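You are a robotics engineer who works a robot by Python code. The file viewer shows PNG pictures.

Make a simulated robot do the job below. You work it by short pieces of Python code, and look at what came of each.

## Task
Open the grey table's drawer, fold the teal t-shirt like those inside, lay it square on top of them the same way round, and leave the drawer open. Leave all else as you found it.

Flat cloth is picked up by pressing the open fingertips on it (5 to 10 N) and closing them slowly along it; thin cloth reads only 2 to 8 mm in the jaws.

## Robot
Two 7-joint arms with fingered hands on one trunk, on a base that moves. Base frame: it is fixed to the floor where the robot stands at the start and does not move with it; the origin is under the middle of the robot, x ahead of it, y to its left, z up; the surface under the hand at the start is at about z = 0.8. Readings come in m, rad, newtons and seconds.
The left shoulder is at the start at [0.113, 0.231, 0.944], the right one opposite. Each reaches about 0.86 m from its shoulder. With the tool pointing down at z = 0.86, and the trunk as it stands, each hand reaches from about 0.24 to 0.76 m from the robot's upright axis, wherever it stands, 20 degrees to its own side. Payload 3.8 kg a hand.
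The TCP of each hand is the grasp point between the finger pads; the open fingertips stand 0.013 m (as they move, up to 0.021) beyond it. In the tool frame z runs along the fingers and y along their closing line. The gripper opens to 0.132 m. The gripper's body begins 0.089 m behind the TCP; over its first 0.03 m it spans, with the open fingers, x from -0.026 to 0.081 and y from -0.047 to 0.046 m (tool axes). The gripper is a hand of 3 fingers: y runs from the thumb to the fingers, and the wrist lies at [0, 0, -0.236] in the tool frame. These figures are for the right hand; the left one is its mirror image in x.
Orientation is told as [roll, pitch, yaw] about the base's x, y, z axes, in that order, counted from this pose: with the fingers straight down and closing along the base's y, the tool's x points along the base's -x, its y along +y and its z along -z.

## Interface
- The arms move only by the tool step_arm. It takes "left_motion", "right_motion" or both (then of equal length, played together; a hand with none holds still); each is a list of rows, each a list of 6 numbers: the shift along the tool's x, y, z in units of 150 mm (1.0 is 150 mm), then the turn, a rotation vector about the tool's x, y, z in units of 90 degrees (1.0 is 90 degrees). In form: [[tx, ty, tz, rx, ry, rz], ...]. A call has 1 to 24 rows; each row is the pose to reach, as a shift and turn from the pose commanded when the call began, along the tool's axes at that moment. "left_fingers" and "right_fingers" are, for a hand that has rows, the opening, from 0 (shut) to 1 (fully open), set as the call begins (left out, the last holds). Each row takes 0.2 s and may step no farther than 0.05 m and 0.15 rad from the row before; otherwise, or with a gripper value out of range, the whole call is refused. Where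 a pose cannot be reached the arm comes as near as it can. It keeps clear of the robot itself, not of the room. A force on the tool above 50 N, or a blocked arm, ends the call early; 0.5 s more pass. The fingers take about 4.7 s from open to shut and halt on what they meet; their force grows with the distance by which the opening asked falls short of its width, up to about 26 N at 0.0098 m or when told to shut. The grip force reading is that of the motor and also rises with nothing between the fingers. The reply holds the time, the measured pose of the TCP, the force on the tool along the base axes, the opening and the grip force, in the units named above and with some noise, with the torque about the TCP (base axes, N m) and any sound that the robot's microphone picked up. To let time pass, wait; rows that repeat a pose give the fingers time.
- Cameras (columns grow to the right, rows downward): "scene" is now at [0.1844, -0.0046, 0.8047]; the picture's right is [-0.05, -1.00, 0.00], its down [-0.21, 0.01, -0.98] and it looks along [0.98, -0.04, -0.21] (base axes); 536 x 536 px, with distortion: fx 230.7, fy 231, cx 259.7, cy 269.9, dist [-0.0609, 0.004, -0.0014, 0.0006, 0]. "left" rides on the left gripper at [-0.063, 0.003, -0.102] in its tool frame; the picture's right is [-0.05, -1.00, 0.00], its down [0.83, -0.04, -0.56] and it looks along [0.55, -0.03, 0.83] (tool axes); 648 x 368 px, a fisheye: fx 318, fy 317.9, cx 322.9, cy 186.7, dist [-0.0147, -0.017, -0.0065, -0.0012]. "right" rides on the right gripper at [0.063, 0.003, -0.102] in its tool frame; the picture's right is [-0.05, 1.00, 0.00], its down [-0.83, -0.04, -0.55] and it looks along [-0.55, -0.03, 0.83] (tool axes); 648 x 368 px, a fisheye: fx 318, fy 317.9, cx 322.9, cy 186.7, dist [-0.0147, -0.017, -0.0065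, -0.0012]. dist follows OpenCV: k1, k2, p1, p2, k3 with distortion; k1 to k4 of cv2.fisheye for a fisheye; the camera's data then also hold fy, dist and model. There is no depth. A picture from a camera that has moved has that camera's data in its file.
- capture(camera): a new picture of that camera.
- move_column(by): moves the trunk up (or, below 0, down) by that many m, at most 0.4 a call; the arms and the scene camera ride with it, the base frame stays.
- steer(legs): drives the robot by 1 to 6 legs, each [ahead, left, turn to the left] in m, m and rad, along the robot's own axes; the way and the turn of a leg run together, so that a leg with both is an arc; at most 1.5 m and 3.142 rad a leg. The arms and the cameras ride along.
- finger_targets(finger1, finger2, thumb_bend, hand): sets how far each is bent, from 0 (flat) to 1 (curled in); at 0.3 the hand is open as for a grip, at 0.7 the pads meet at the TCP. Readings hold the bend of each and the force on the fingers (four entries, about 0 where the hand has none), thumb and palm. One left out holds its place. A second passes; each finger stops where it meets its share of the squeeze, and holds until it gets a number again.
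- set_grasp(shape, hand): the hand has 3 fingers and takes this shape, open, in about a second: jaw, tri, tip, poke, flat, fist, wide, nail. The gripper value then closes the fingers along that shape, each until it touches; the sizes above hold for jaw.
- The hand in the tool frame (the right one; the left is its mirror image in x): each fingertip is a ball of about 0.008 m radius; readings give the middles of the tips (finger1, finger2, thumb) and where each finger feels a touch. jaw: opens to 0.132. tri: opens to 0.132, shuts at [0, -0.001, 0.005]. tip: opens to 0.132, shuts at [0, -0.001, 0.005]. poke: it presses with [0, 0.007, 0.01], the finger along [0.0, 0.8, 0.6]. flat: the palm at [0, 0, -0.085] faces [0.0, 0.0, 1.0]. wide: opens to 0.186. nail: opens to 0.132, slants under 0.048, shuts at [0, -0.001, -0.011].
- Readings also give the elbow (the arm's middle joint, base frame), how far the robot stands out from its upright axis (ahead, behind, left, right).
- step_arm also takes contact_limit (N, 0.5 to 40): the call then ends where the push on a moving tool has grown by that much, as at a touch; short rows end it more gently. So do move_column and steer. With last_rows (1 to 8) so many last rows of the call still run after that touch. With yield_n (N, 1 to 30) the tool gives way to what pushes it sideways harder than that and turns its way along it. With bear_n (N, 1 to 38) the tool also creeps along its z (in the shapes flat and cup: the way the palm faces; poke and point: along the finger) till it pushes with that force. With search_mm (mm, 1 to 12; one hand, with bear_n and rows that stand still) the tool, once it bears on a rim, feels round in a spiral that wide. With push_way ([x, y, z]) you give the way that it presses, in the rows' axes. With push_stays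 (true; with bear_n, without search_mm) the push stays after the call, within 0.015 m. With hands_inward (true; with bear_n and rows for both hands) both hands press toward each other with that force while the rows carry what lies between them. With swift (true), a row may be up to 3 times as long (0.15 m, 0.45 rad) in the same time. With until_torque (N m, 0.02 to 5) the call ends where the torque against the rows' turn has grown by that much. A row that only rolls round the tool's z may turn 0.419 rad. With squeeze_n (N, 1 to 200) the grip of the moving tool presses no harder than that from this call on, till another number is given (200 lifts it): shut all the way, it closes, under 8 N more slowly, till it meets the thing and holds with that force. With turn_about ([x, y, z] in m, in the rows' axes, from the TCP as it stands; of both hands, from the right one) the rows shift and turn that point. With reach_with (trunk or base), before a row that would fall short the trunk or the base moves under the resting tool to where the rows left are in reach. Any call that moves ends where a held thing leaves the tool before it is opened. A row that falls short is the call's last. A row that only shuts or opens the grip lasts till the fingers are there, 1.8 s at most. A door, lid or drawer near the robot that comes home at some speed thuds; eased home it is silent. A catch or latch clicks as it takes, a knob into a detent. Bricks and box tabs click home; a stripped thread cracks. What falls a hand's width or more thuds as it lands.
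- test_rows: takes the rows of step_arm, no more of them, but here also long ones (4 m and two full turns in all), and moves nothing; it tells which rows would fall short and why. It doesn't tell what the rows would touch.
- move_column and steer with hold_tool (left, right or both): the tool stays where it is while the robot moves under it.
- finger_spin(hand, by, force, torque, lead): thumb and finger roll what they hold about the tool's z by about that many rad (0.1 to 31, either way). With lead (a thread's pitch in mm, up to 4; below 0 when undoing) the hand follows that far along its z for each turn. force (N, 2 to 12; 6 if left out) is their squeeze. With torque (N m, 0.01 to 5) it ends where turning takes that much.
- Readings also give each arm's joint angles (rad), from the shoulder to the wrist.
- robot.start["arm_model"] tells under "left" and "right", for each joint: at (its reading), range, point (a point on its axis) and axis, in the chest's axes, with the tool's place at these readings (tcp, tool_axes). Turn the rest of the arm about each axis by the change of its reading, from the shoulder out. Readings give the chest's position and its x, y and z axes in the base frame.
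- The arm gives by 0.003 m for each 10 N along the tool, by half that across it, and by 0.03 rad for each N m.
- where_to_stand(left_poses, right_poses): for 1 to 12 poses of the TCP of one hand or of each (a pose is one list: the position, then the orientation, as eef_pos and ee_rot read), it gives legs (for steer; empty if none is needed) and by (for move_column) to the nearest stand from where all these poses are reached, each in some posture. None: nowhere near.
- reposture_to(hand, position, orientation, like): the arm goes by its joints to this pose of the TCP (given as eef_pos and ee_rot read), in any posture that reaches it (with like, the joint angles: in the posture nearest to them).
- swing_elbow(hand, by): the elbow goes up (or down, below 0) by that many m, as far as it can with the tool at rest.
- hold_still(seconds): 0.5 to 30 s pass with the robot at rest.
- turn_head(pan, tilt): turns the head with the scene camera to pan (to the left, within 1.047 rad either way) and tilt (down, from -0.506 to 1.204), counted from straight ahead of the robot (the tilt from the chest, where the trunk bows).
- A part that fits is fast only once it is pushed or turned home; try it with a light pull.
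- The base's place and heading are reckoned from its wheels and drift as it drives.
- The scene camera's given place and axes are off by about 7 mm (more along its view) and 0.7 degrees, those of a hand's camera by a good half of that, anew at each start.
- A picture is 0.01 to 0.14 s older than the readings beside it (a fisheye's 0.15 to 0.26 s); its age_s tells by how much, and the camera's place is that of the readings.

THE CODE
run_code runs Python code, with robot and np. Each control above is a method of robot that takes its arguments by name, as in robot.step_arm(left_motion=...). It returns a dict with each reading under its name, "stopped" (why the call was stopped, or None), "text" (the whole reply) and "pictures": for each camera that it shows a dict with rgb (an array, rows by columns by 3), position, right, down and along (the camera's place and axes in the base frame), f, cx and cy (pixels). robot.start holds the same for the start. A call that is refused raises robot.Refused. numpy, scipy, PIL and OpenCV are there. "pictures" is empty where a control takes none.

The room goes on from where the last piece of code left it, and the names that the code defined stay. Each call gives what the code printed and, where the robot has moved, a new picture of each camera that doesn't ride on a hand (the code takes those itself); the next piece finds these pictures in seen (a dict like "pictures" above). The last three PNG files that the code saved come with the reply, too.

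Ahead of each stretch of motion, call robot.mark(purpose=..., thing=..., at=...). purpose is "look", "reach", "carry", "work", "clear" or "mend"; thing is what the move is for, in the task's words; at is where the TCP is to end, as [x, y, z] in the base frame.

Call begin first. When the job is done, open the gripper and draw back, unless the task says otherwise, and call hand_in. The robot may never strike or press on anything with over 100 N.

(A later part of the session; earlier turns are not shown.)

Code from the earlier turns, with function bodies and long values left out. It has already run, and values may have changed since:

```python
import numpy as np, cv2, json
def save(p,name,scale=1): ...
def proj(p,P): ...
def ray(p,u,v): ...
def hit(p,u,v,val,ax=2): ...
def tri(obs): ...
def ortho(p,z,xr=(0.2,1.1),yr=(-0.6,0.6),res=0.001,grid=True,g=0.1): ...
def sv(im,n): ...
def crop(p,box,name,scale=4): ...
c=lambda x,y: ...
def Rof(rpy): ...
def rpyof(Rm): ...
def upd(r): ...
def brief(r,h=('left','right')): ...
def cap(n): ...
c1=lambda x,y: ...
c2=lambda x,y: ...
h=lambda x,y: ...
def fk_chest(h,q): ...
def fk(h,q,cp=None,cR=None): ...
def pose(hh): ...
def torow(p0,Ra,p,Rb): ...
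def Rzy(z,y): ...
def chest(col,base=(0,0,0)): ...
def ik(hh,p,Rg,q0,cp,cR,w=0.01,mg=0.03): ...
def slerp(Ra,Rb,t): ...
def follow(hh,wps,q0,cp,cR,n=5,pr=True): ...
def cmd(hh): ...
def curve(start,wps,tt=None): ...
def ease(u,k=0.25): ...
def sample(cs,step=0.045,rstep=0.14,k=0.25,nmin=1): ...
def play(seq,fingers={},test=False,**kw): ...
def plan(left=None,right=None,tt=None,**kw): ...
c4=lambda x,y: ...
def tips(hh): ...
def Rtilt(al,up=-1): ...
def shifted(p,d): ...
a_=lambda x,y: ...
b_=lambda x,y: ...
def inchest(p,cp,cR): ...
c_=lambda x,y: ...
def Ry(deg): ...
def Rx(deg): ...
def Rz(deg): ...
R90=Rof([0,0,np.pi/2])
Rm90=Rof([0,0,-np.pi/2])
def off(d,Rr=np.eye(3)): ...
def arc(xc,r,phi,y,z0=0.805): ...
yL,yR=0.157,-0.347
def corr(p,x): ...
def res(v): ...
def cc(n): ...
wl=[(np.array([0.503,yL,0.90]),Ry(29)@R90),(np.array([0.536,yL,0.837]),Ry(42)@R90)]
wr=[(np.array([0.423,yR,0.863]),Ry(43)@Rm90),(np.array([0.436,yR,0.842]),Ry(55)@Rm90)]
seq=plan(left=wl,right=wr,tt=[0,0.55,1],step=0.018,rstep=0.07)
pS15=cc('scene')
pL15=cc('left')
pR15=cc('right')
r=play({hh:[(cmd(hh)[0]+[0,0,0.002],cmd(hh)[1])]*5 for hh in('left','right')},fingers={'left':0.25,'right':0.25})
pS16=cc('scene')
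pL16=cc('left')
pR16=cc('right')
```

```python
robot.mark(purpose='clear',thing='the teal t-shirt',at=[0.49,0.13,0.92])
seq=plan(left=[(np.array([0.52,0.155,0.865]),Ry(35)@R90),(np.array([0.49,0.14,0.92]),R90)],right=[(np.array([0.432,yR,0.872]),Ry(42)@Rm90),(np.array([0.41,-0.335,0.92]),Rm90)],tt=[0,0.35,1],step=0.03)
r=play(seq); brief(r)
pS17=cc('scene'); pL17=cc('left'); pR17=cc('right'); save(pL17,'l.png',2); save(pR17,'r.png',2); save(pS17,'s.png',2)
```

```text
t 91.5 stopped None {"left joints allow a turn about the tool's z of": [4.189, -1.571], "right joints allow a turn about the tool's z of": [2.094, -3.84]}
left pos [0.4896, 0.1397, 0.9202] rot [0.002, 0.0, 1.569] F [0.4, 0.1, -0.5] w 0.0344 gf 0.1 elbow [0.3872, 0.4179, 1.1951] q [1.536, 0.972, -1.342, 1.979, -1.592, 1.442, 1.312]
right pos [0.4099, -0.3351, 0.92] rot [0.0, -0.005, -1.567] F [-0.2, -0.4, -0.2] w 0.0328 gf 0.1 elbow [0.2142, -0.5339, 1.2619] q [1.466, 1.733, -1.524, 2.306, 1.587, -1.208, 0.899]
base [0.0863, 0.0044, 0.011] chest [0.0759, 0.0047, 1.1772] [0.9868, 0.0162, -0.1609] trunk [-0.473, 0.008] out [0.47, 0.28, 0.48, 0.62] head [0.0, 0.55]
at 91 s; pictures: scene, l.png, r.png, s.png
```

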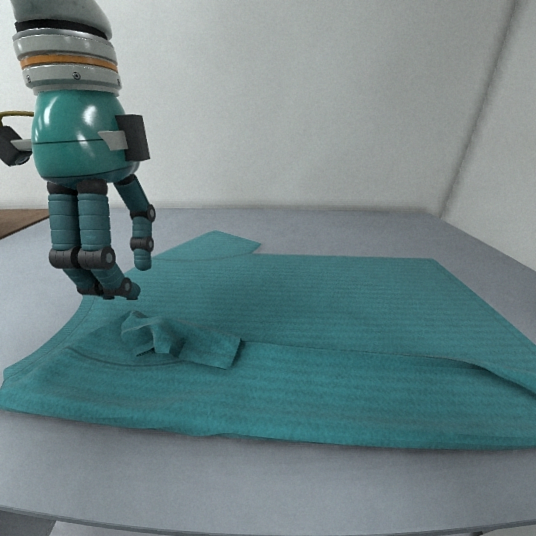

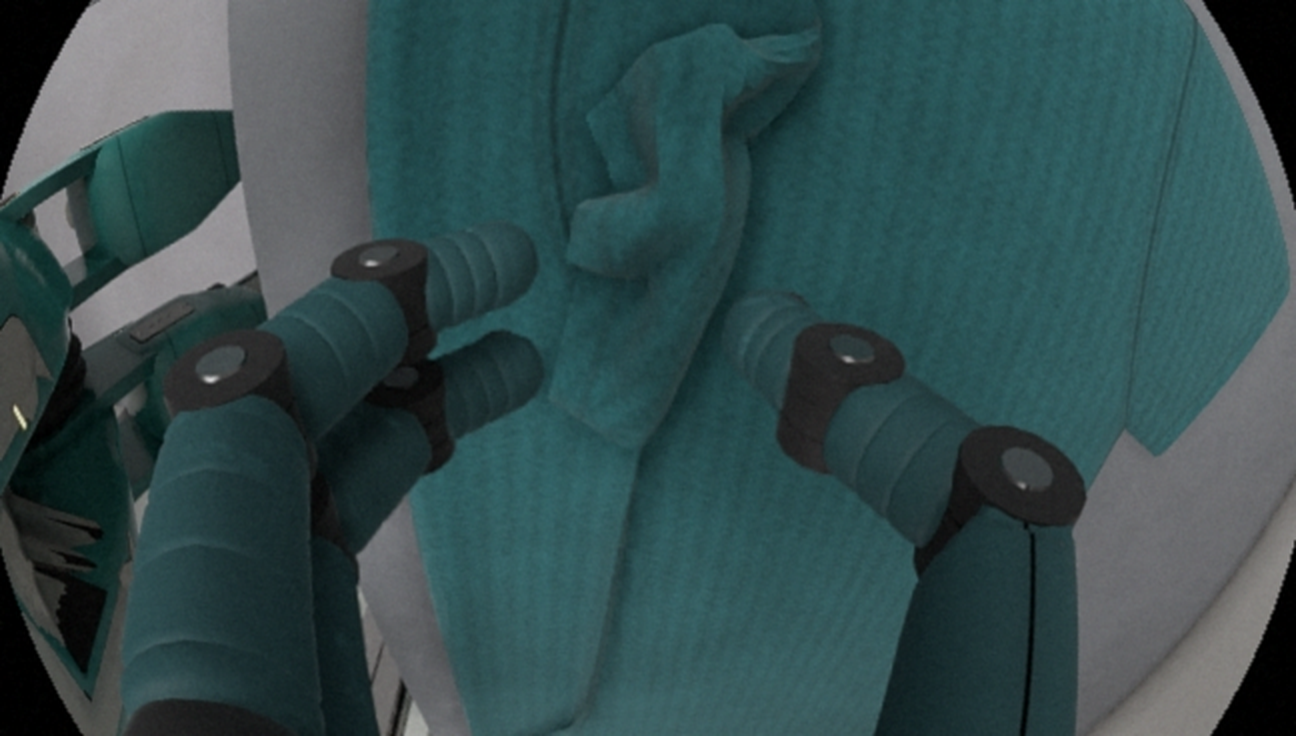

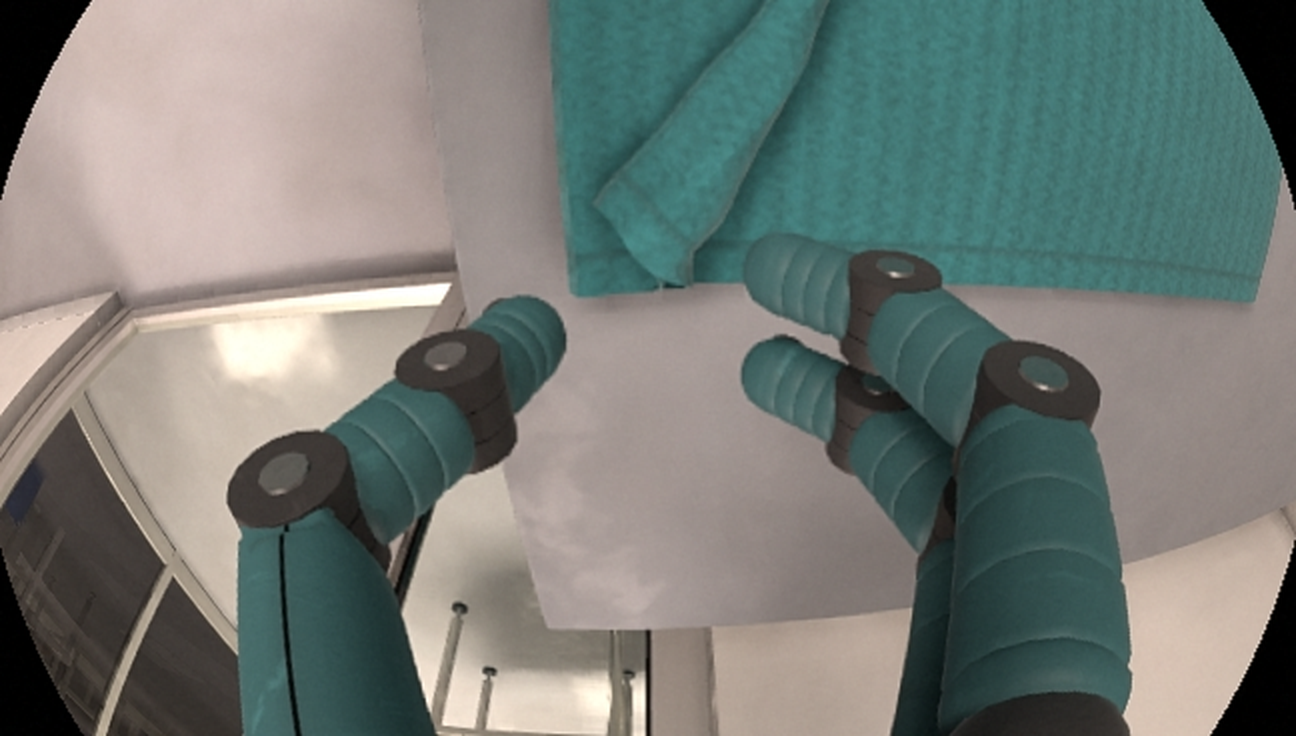

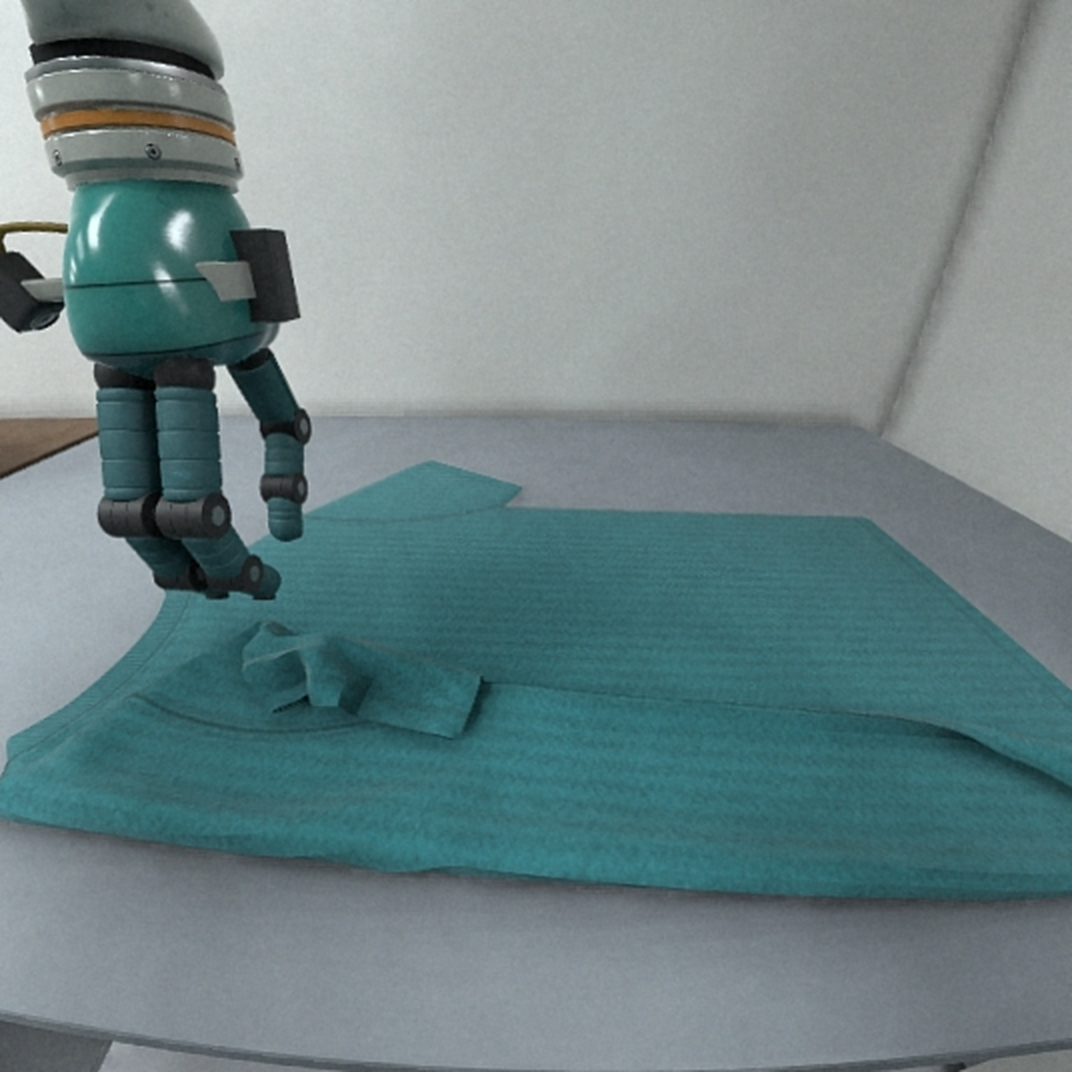

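```python
a=ortho(pL17,0.812,xr=(0.33,0.63),yr=(-0.05,0.25),res=0.0005,g=0.05); b=ortho(pR17,0.808,xr=(0.3,0.6),yr=(-0.45,-0.15),res=0.0005,g=0.05)
sv(np.hstack([a[:600,:600],b[:600,:600]]),'o.png')
print('tip',tri([(pL17,*h(587,117)),(pS17,*h(272,712))]))
print('cuffcorner',tri([(pL17,*h(551,399)),(pS17,*h(458,738))]))
print('pit',tri([(pL17,*h(638,450)),(pS17,*h(483,680))]))
print('bulge',tri([(pL17,*h(570,262)),(pS17,*h(340,708))]))
print('top',tri([(pL17,*h(715,25)),(pS17,*h(268,623))]))
print('hemcorner',tri([(pR17,*h(595,203)),(pR16,*h(607,245))]))
for n,uv in dict(c=(574,296),c2=(552,10),far=(1256,301)).items(): print(n,hit(pR17,*h(*uv),0.804))
for n,uv in dict(c=(368,20),c2=(378,230),c3=(470,720),pit=(1126,430),tip=(1289,280),cuff=(1158,456)).items(): print(n,hit(pL17,*h(*uv),0.804))
```

```text
tip (array([0.4741421 , 0.1587315 , 0.81393039]), [array([0.8, 0.8]), array([-0.6,  0.4])])
cuffcorner (array([0.46095564, 0.04384377, 0.81190694]), [array([1.5, 1.8]), array([-1.1,  1.3])])
pit (array([0.49600306, 0.03056147, 0.8236662 ]), [array([0.1, 0.1]), array([-0. ,  0.1])])
bulge (array([0.47010814, 0.11205663, 0.82557437]), [array([0.6, 0.6]), array([-0.4,  0.3])])
top (array([0.51672314, 0.18446689, 0.84047647]), [array([12.3, 15.9]), array([-8.4,  4.1])])
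hemcorner (array([ 0.3912165 , -0.33545466,  0.83433886]), [array([1., 3.]), array([ 0.2, -4.4])])
c [ 0.37675384 -0.38023906  0.804     ]
c2 [ 0.37816303 -0.27290951  0.804     ]
far [ 0.76724093 -0.380349    0.804     ]
c [0.39527149 0.19555559 0.804     ]
c2 [0.39280779 0.11502533 0.804     ]
c3 [ 0.37106779 -0.29605588  0.804     ]
pit [0.76900935 0.03102459 0.804     ]
tip [0.89406478 0.14652851 0.804     ]
cuff [0.81672558 0.01037798 0.804     ]
at 91 s; pictures: o.png
```

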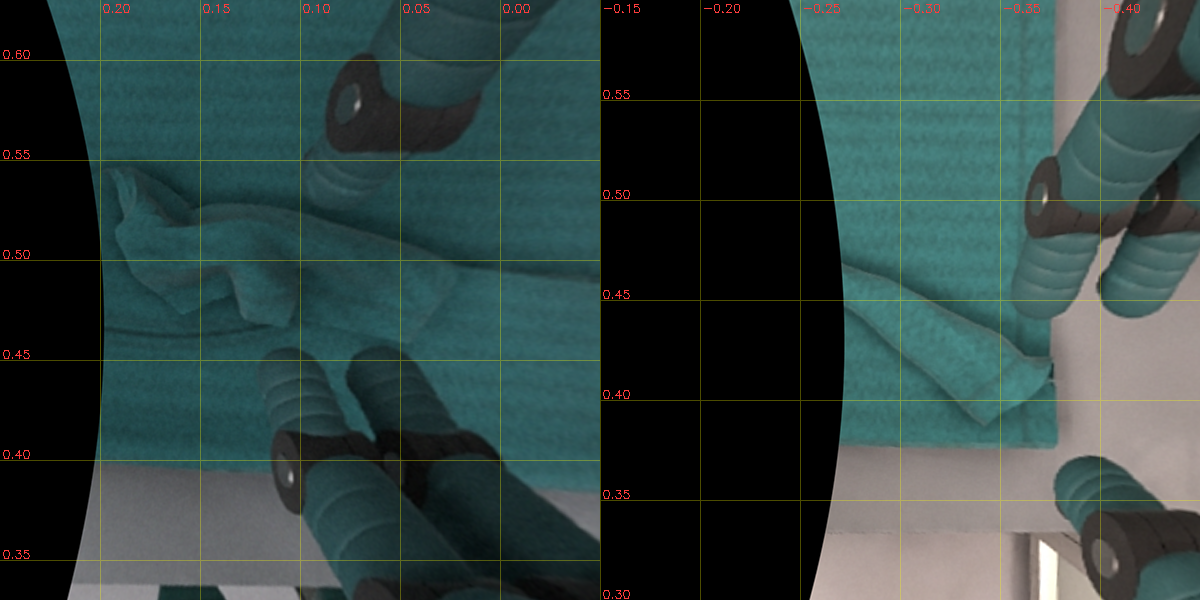

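```python
Rdn=Rof([0,0,0])
wl=[(np.array([0.452,0.105,0.862]),Rof([0,0,0.12])),(np.array([0.440,0.102,0.8225]),Rdn)]
wr=[(np.array([0.393,-0.337,0.862]),Rm90),(np.array([0.390,-0.337,0.8235]),Rm90)]
seq=plan(left=wl,right=wr,tt=[0,0.75,1],step=0.03); play(seq,test=True)
robot.mark(purpose='mend',thing='the teal t-shirt',at=[0.44,0.102,0.8225])
r=play(seq,fingers={'left':0.53,'right':0.03}); brief(r)
pL18=cc('left'); pR18=cc('right')
seq=plan(left=[(np.array([0.56,0.098,0.8225]),Rdn),(np.array([0.615,0.096,0.826]),Rdn)],right=[(np.array([0.455,-0.36,0.8235]),Rm90),(np.array([0.487,-0.372,0.827]),Rm90)],tt=[0,0.69,1],step=0.014); play(seq,test=True)
robot.mark(purpose='mend',thing='the teal t-shirt',at=[0.615,0.096,0.826])
r=play(seq); brief(r)
pS19=cc('scene'); pL19=cc('left'); pR19=cc('right'); save(pL19,'l.png',2); save(pR19,'r.png',2); save(pS19,'s.png',2)
```

```text
19 rows; ['every row is in reach']
t 95.6 stopped None {"left joints allow a turn about the tool's z of": [2.967, -3.142], "right joints allow a turn about the tool's z of": [1.92, -4.014]}
left pos [0.4396, 0.1023, 0.8225] rot [0.002, 0.003, -0.001] F [0.2, -0.1, 0.0] w 0.0692 gf 0.1 elbow [0.4019, 0.3852, 1.1449] q [1.442, 0.815, -1.522, 2.032, -1.824, 1.304, -0.037]
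right pos [0.3896, -0.3372, 0.8229] rot [-0.002, -0.005, -1.565] F [0.0, -0.5, 0.5] w 0.006 gf 0.0 elbow [0.239, -0.5318, 1.227] q [1.299, 1.618, -1.676, 2.276, 1.3, -1.005, 1.023]
base [0.0863, 0.0044, 0.011] chest [0.0757, 0.0048, 1.1774] [0.987, 0.0161, -0.1599] trunk [-0.473, 0.008] out [0.44, 0.28, 0.44, 0.62] head [0.0, 0.55]
17 rows; ['every row is in reach']
t 99.4 stopped None {"left joints allow a turn about the tool's z of": [2.269, -3.665], "right joints allow a turn about the tool's z of": [2.269, -3.665]}
left pos [0.6153, 0.0963, 0.8265] rot [0.002, 0.002, -0.001] F [0.1, -0.2, -0.1] w 0.0692 gf 0.0 elbow [0.428, 0.3151, 1.1392] q [1.508, 0.595, -1.442, 1.262, -1.63, 1.321, -0.607]
right pos [0.4866, -0.3722, 0.8275] rot [-0.002, -0.005, -1.565] F [-0.9, 0.3, 0.4] w 0.0028 gf 0.0 elbow [0.276, -0.5159, 1.217] q [1.372, 1.499, -1.644, 1.904, 1.539, -1.035, 0.714]
base [0.0863, 0.0044, 0.011] chest [0.0768, 0.0048, 1.1763] [0.986, 0.0161, -0.1657] trunk [-0.473, 0.008] out [0.62, 0.28, 0.38, 0.6] head [0.0, 0.55]
at 100 s; pictures: scene, l.png, r.png, s.png
```

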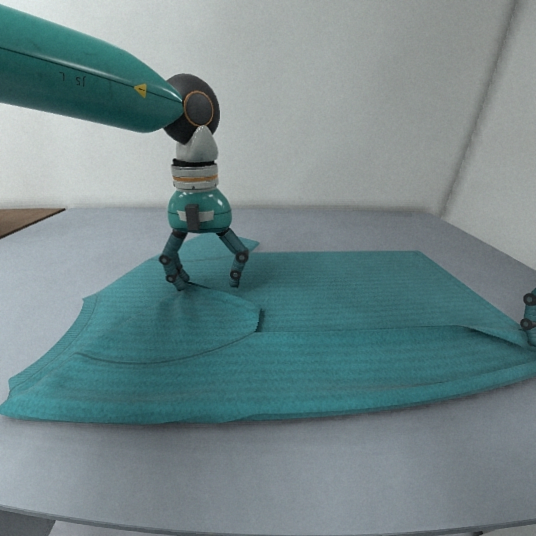

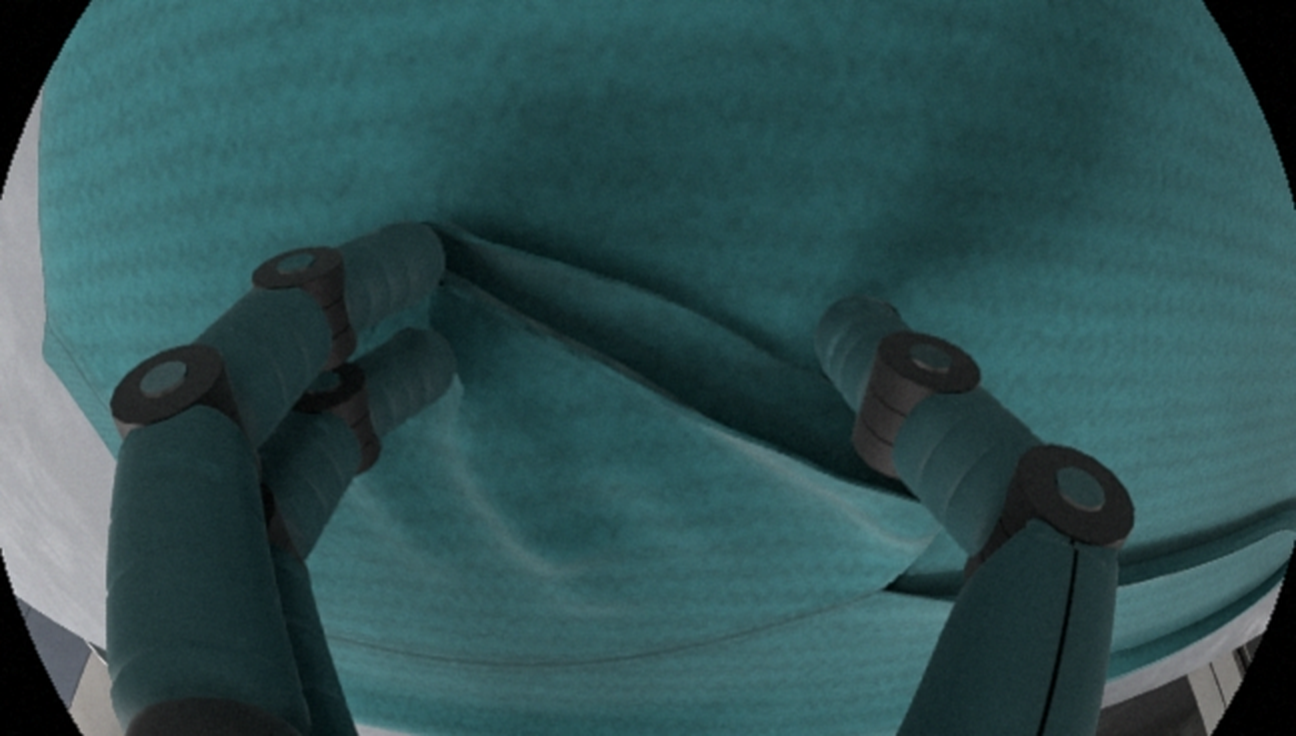

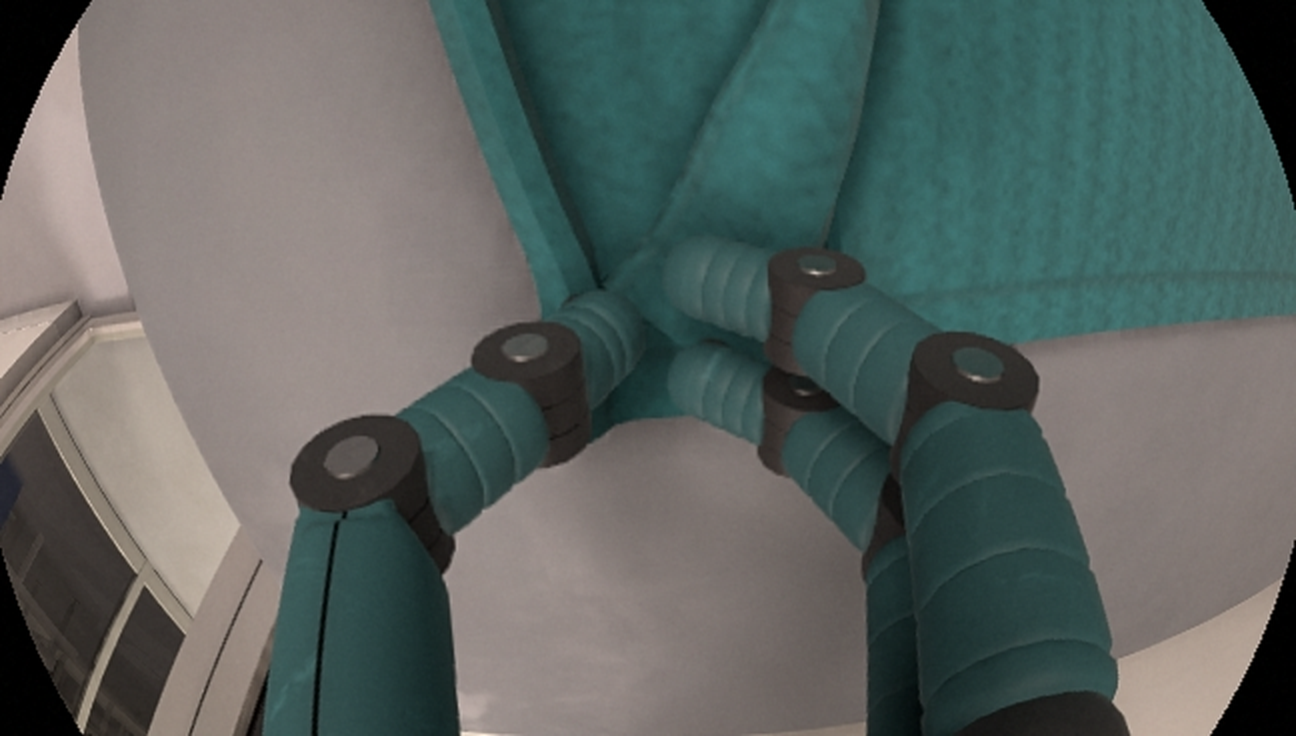

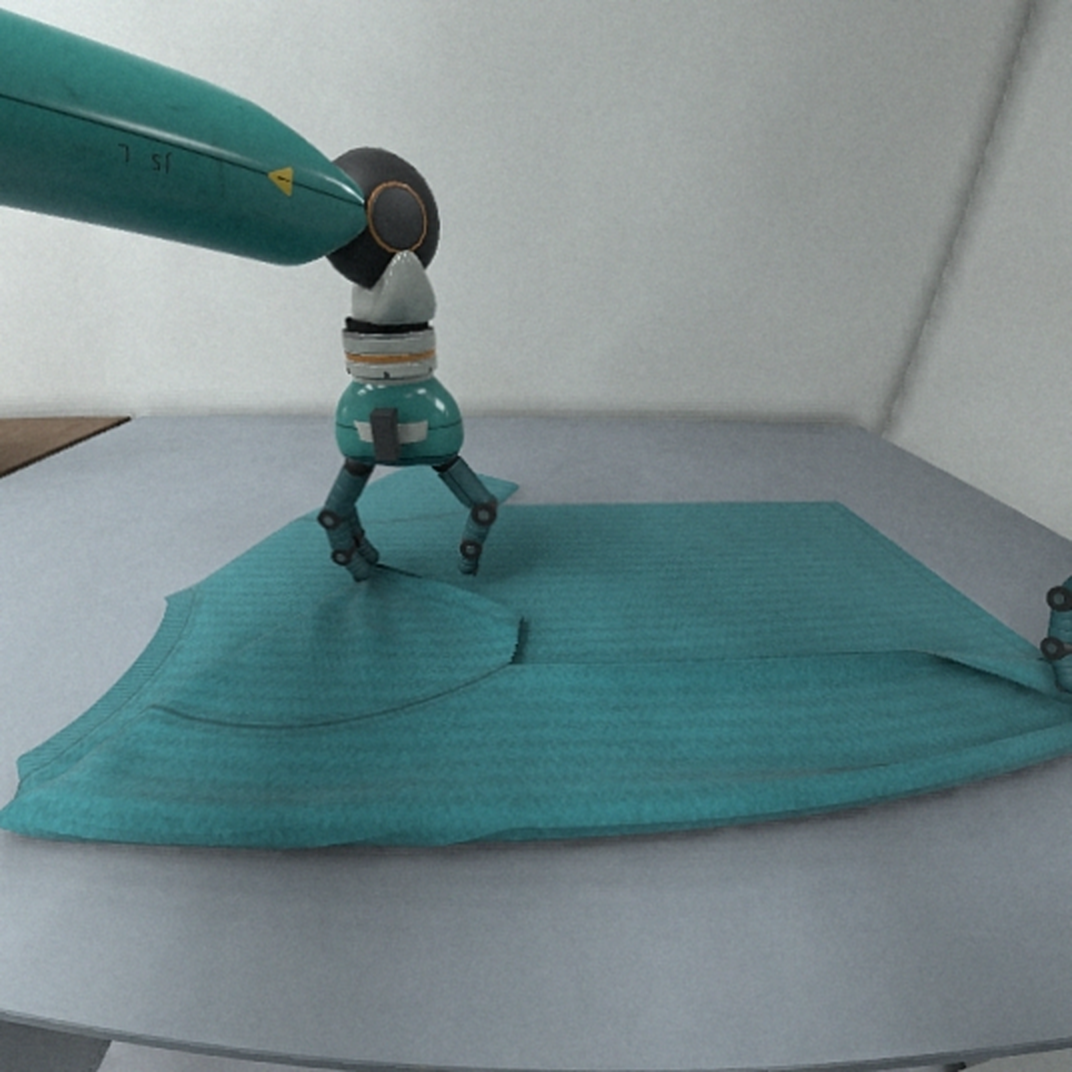

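```python
sv(ortho(pS19,0.805,xr=(0.3,1.0),yr=(-0.5,0.45),res=0.001,g=0.05),'o.png')
a=ortho(pR18,0.806,xr=(0.3,0.7),yr=(-0.5,-0.25),res=0.0005,g=0.05); b=ortho(pR19,0.806,xr=(0.3,0.7),yr=(-0.5,-0.25),res=0.0005,g=0.05)
sv(np.hstack([a,b]),'o2.png'); save(pR18,'r.png',2)
```

```text
at 100 s; pictures: o.png, o2.png, r.png
```

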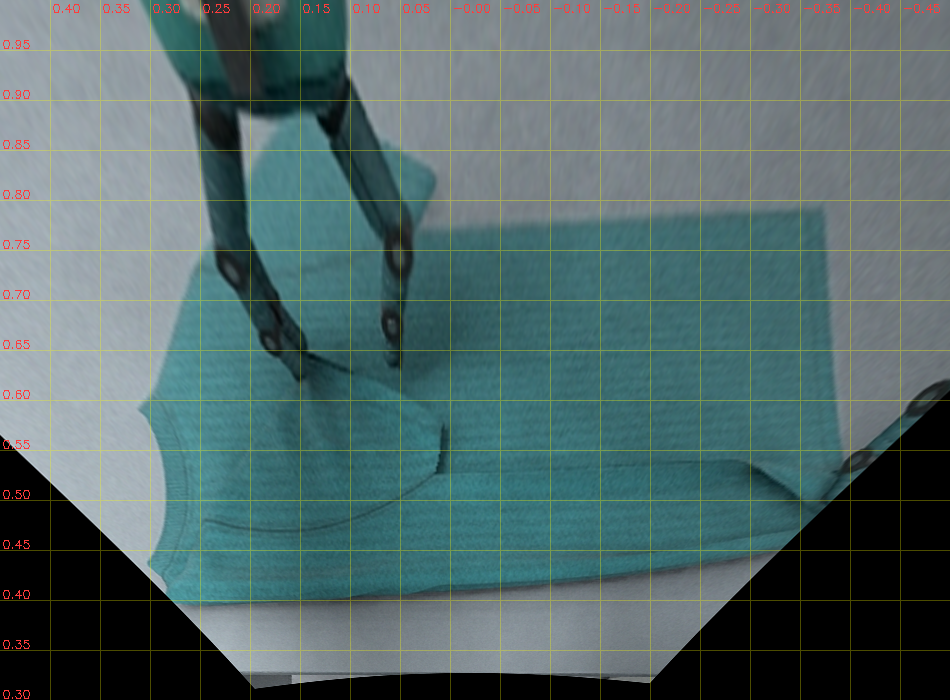

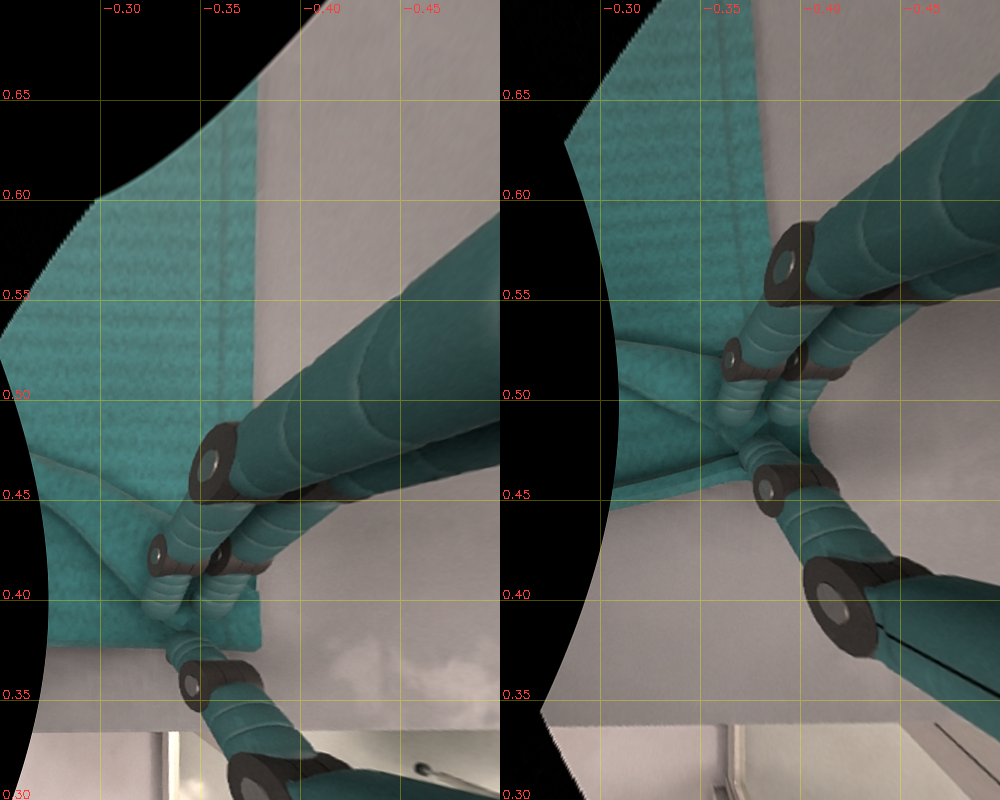

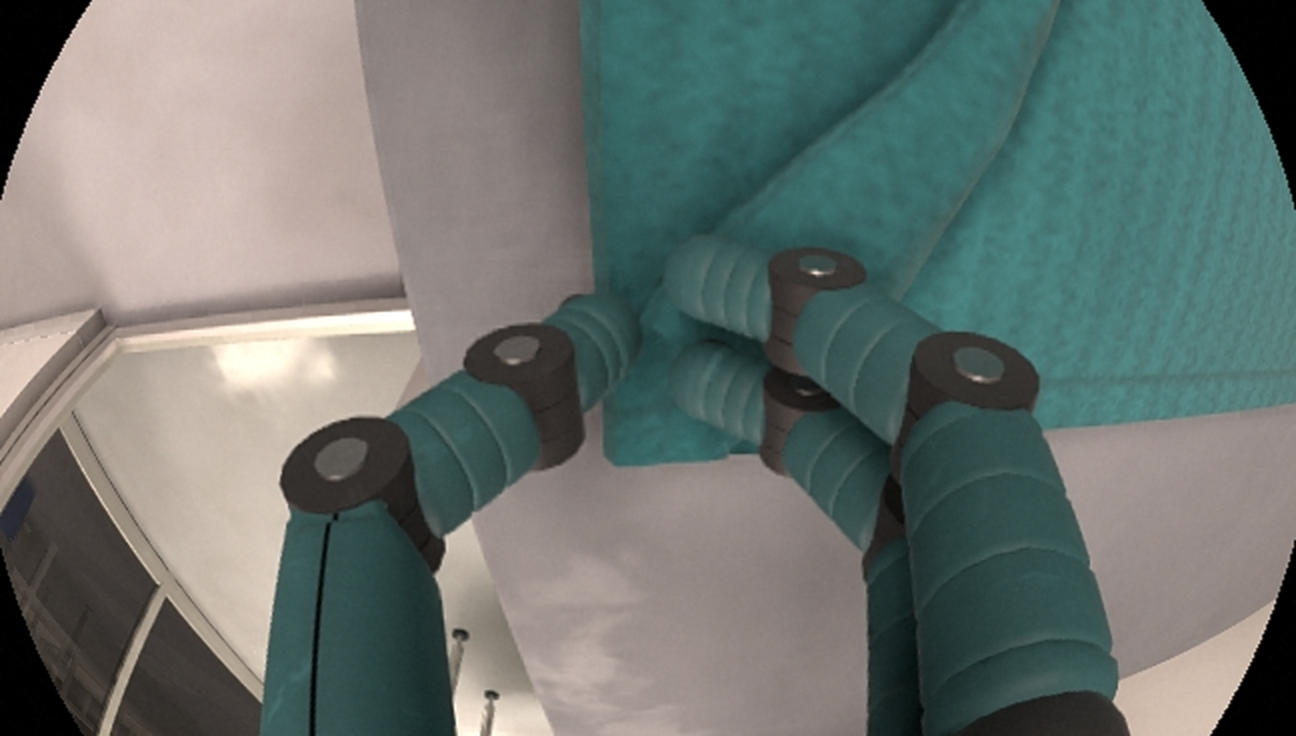

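```python
robot.mark(purpose='mend',thing='the teal t-shirt',at=[0.39,-0.337,0.8235])
seq=plan(left=[(np.array([0.617,0.096,0.86]),Rdn),(np.array([0.62,0.096,0.89]),Rof([0,0,0.2])),(np.array([0.62,0.096,0.92]),Rof([0,0,0.5]))],right=[(np.array([0.484,-0.371,0.8235]),Rm90),(np.array([0.44,-0.355,0.8235]),Rm90),(np.array([0.392,-0.337,0.8235]),Rm90)],tt=[0,0.15,0.57,1],step=0.014,k=0.15)
r=play(seq); brief(r)
pS20=cc('scene'); pL20=cc('left'); pR20=cc('right'); save(pR20,'r.png',2); save(pS20,'s.png',2)
sv(ortho(pS20,0.805,xr=(0.3,1.0),yr=(-0.5,0.45),res=0.001,g=0.05),'o.png')
```

```text
t 103.9 stopped None {"left joints allow a turn about the tool's z of": [2.793, -3.142], "right joints allow a turn about the tool's z of": [1.92, -4.014]}
left pos [0.62, 0.0962, 0.9206] rot [0.0, -0.003, 0.497] F [0.1, -0.1, -0.3] w 0.0692 gf 0.1 elbow [0.428, 0.3231, 1.192] q [1.639, 0.665, -1.391, 1.321, -1.527, 1.447, -0.101]
right pos [0.3921, -0.3372, 0.8238] rot [0.0, 0.0, -1.571] F [-0.2, -0.5, -0.2] w 0.0044 gf 0.1 elbow [0.238, -0.5321, 1.2261] q [1.288, 1.618, -1.662, 2.271, 1.309, -1.004, 1.018]
base [0.0863, 0.0044, 0.011] chest [0.0759, 0.0046, 1.1775] [0.9871, 0.0162, -0.1595] trunk [-0.473, 0.008] out [0.62, 0.28, 0.38, 0.62] head [0.0, 0.55]
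at 104 s; pictures: scene, r.png, s.png, o.png
```

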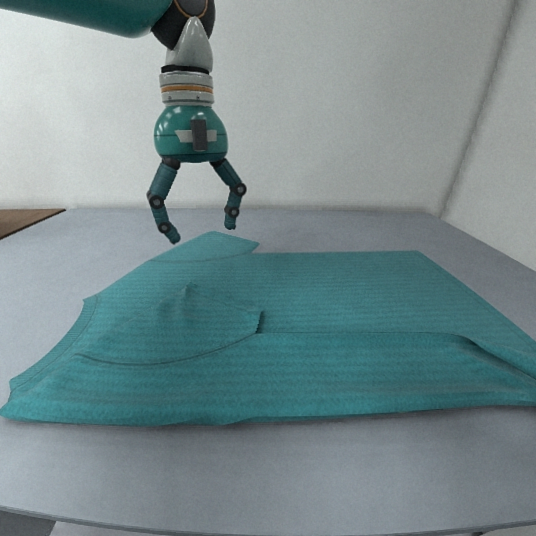

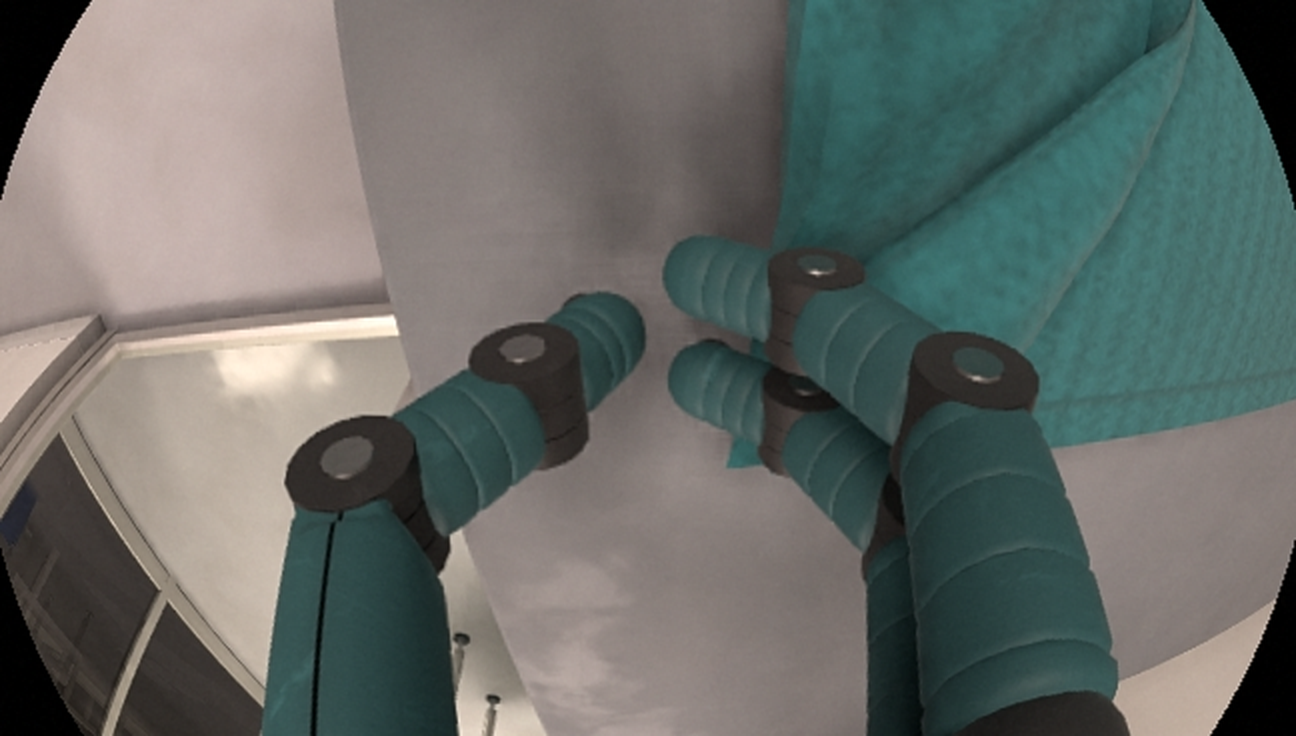

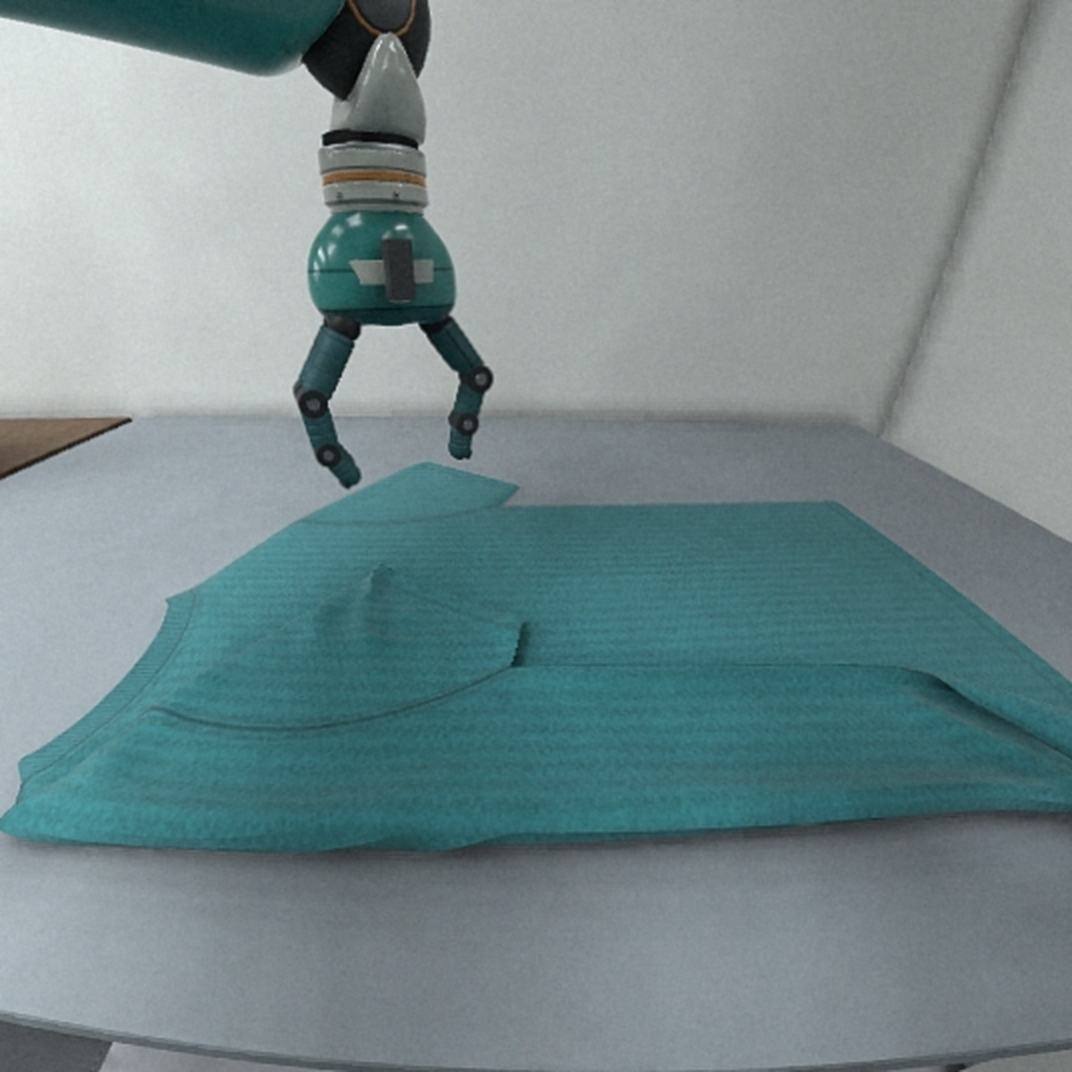

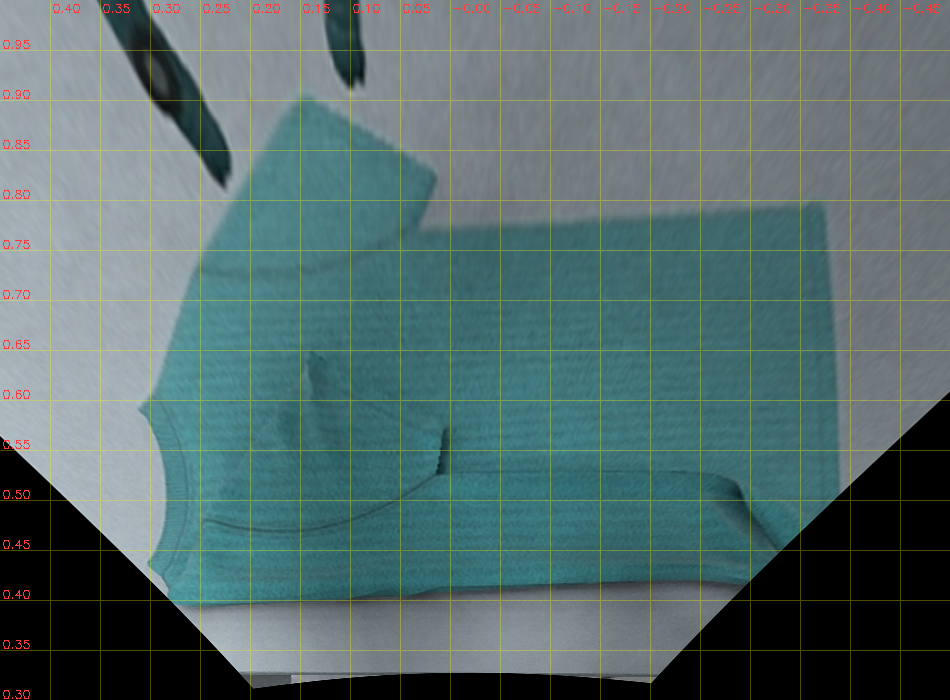

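```python
robot.mark(purpose='mend',thing='the teal t-shirt',at=[0.445,-0.285,0.875])
r=play(plan(right=[(np.array([0.396,-0.333,0.86]),Rm90),(np.array([0.445,-0.285,0.885]),Rm90)],step=0.025)); brief(r,['right'])
pS21=cc('scene'); pR21=cc('right'); save(pR21,'r.png',2)
sv(ortho(pR21,0.812,xr=(0.35,0.65),yr=(-0.47,-0.17),res=0.0004,g=0.05),'o.png'); crop(pS21,(396,280,536,420),'c.png',6)
```

```text
t 105.7 stopped None {"right joints allow a turn about the tool's z of": [1.92, -4.014]}
right pos [0.4449, -0.2846, 0.8851] rot [-0.002, 0.002, -1.573] F [0.1, -0.5, -0.1] w 0.0044 gf 0.0 elbow [0.284, -0.5087, 1.237] q [1.499, 1.496, -1.587, 2.21, 1.515, -1.176, 1.054]
base [0.0863, 0.0044, 0.011] chest [0.0773, 0.0047, 1.1762] [0.9858, 0.0161, -0.1671] trunk [-0.473, 0.008] out [0.62, 0.28, 0.39, 0.59] head [0.0, 0.55]
at 106 s; pictures: scene, r.png, o.png, c.png
```

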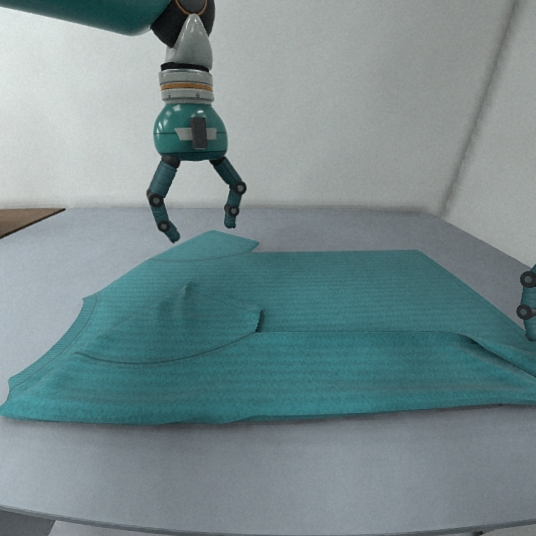

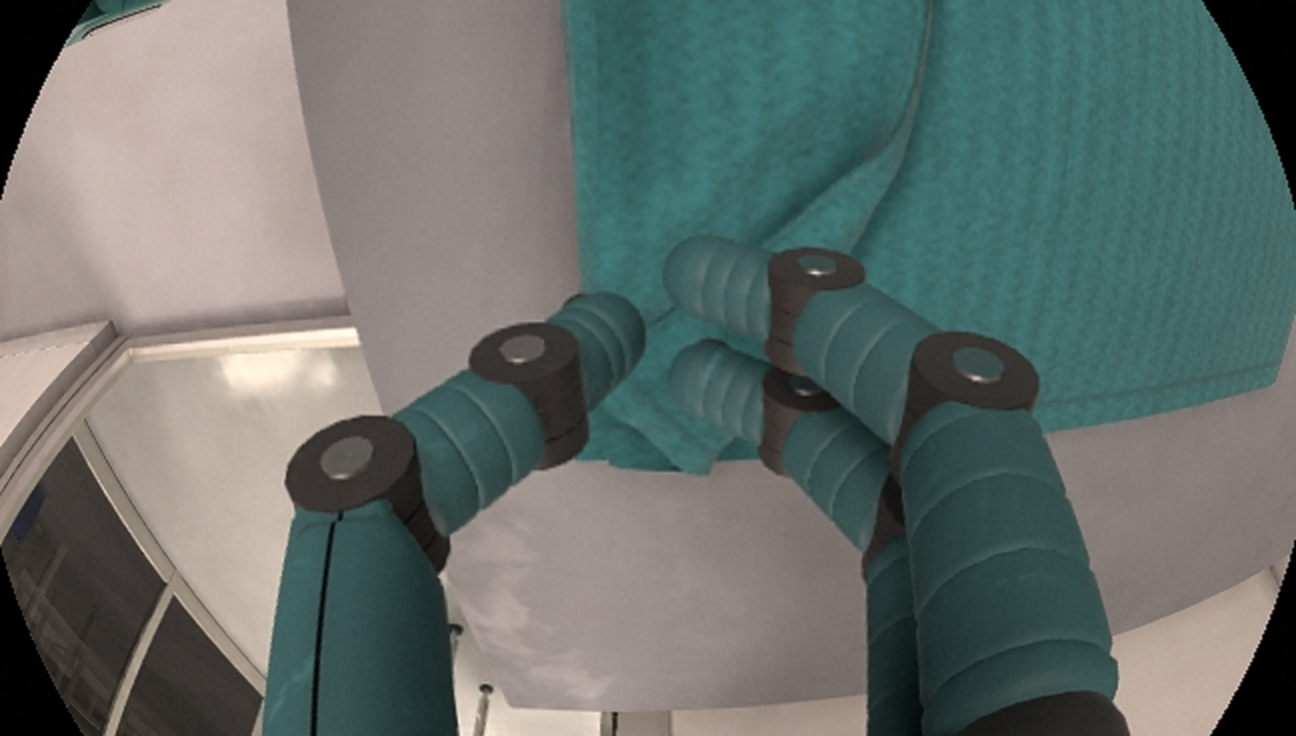

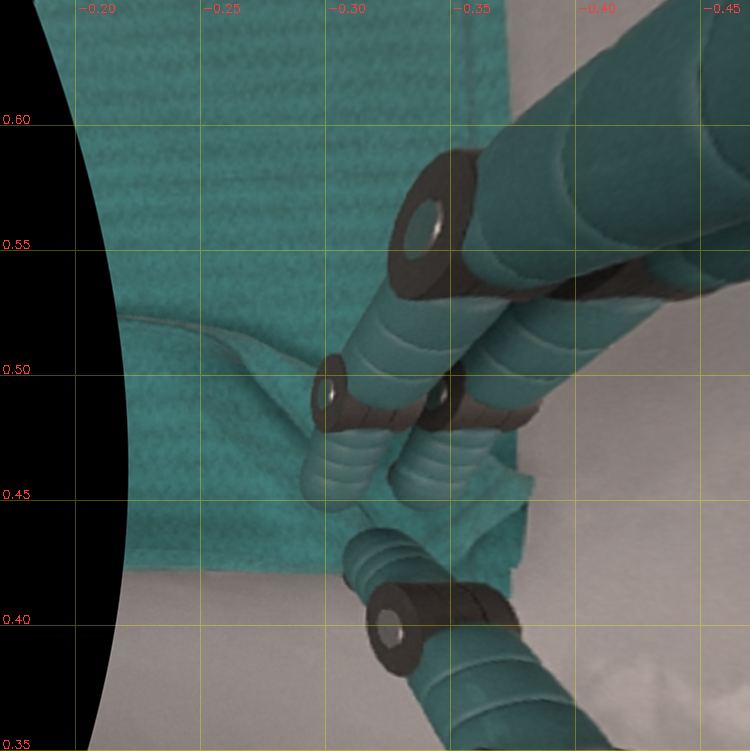

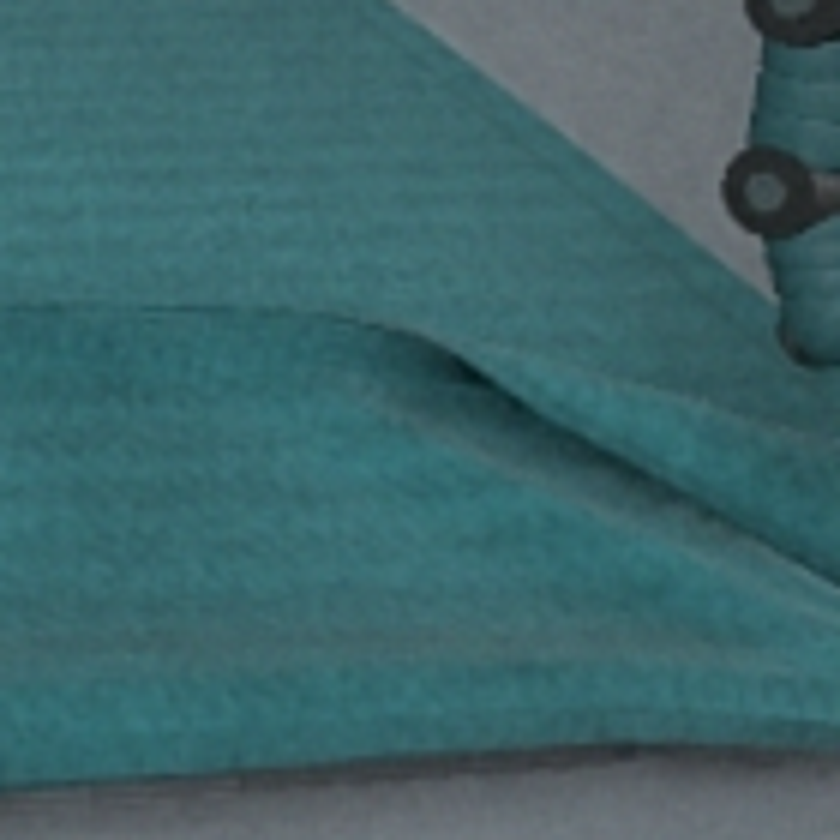

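```python
robot.mark(purpose='mend',thing='the teal t-shirt',at=[0.522,-0.385,0.828])
seq=plan(right=[(np.array([0.468,-0.247,0.85]),Rm90),(np.array([0.478,-0.243,0.8265]),Rm90),(np.array([0.500,-0.305,0.8265]),Rm90),(np.array([0.522,-0.375,0.8275]),Rm90)],step=0.012,k=0.12)
r=play(seq); brief(r,['right'])
pS22=cc('scene'); pR22=cc('right'); save(pR22,'r.png',2); save(pS22,'s.png',2)
```

```text
t 112.2 stopped None {"right joints allow a turn about the tool's z of": [2.269, -3.491]}
right pos [0.5221, -0.3752, 0.8273] rot [-0.002, -0.002, -1.573] F [-0.1, -0.1, 0.2] w 0.0044 gf 0.1 elbow [0.2941, -0.5058, 1.2059] q [1.349, 1.419, -1.587, 1.752, 1.592, -1.073, 0.635]
base [0.0863, 0.0044, 0.011] chest [0.0756, 0.0044, 1.1775] [0.9872, 0.0162, -0.159] trunk [-0.473, 0.008] out [0.62, 0.28, 0.38, 0.59] head [0.0, 0.55]
at 112 s; pictures: scene, r.png, s.png
```

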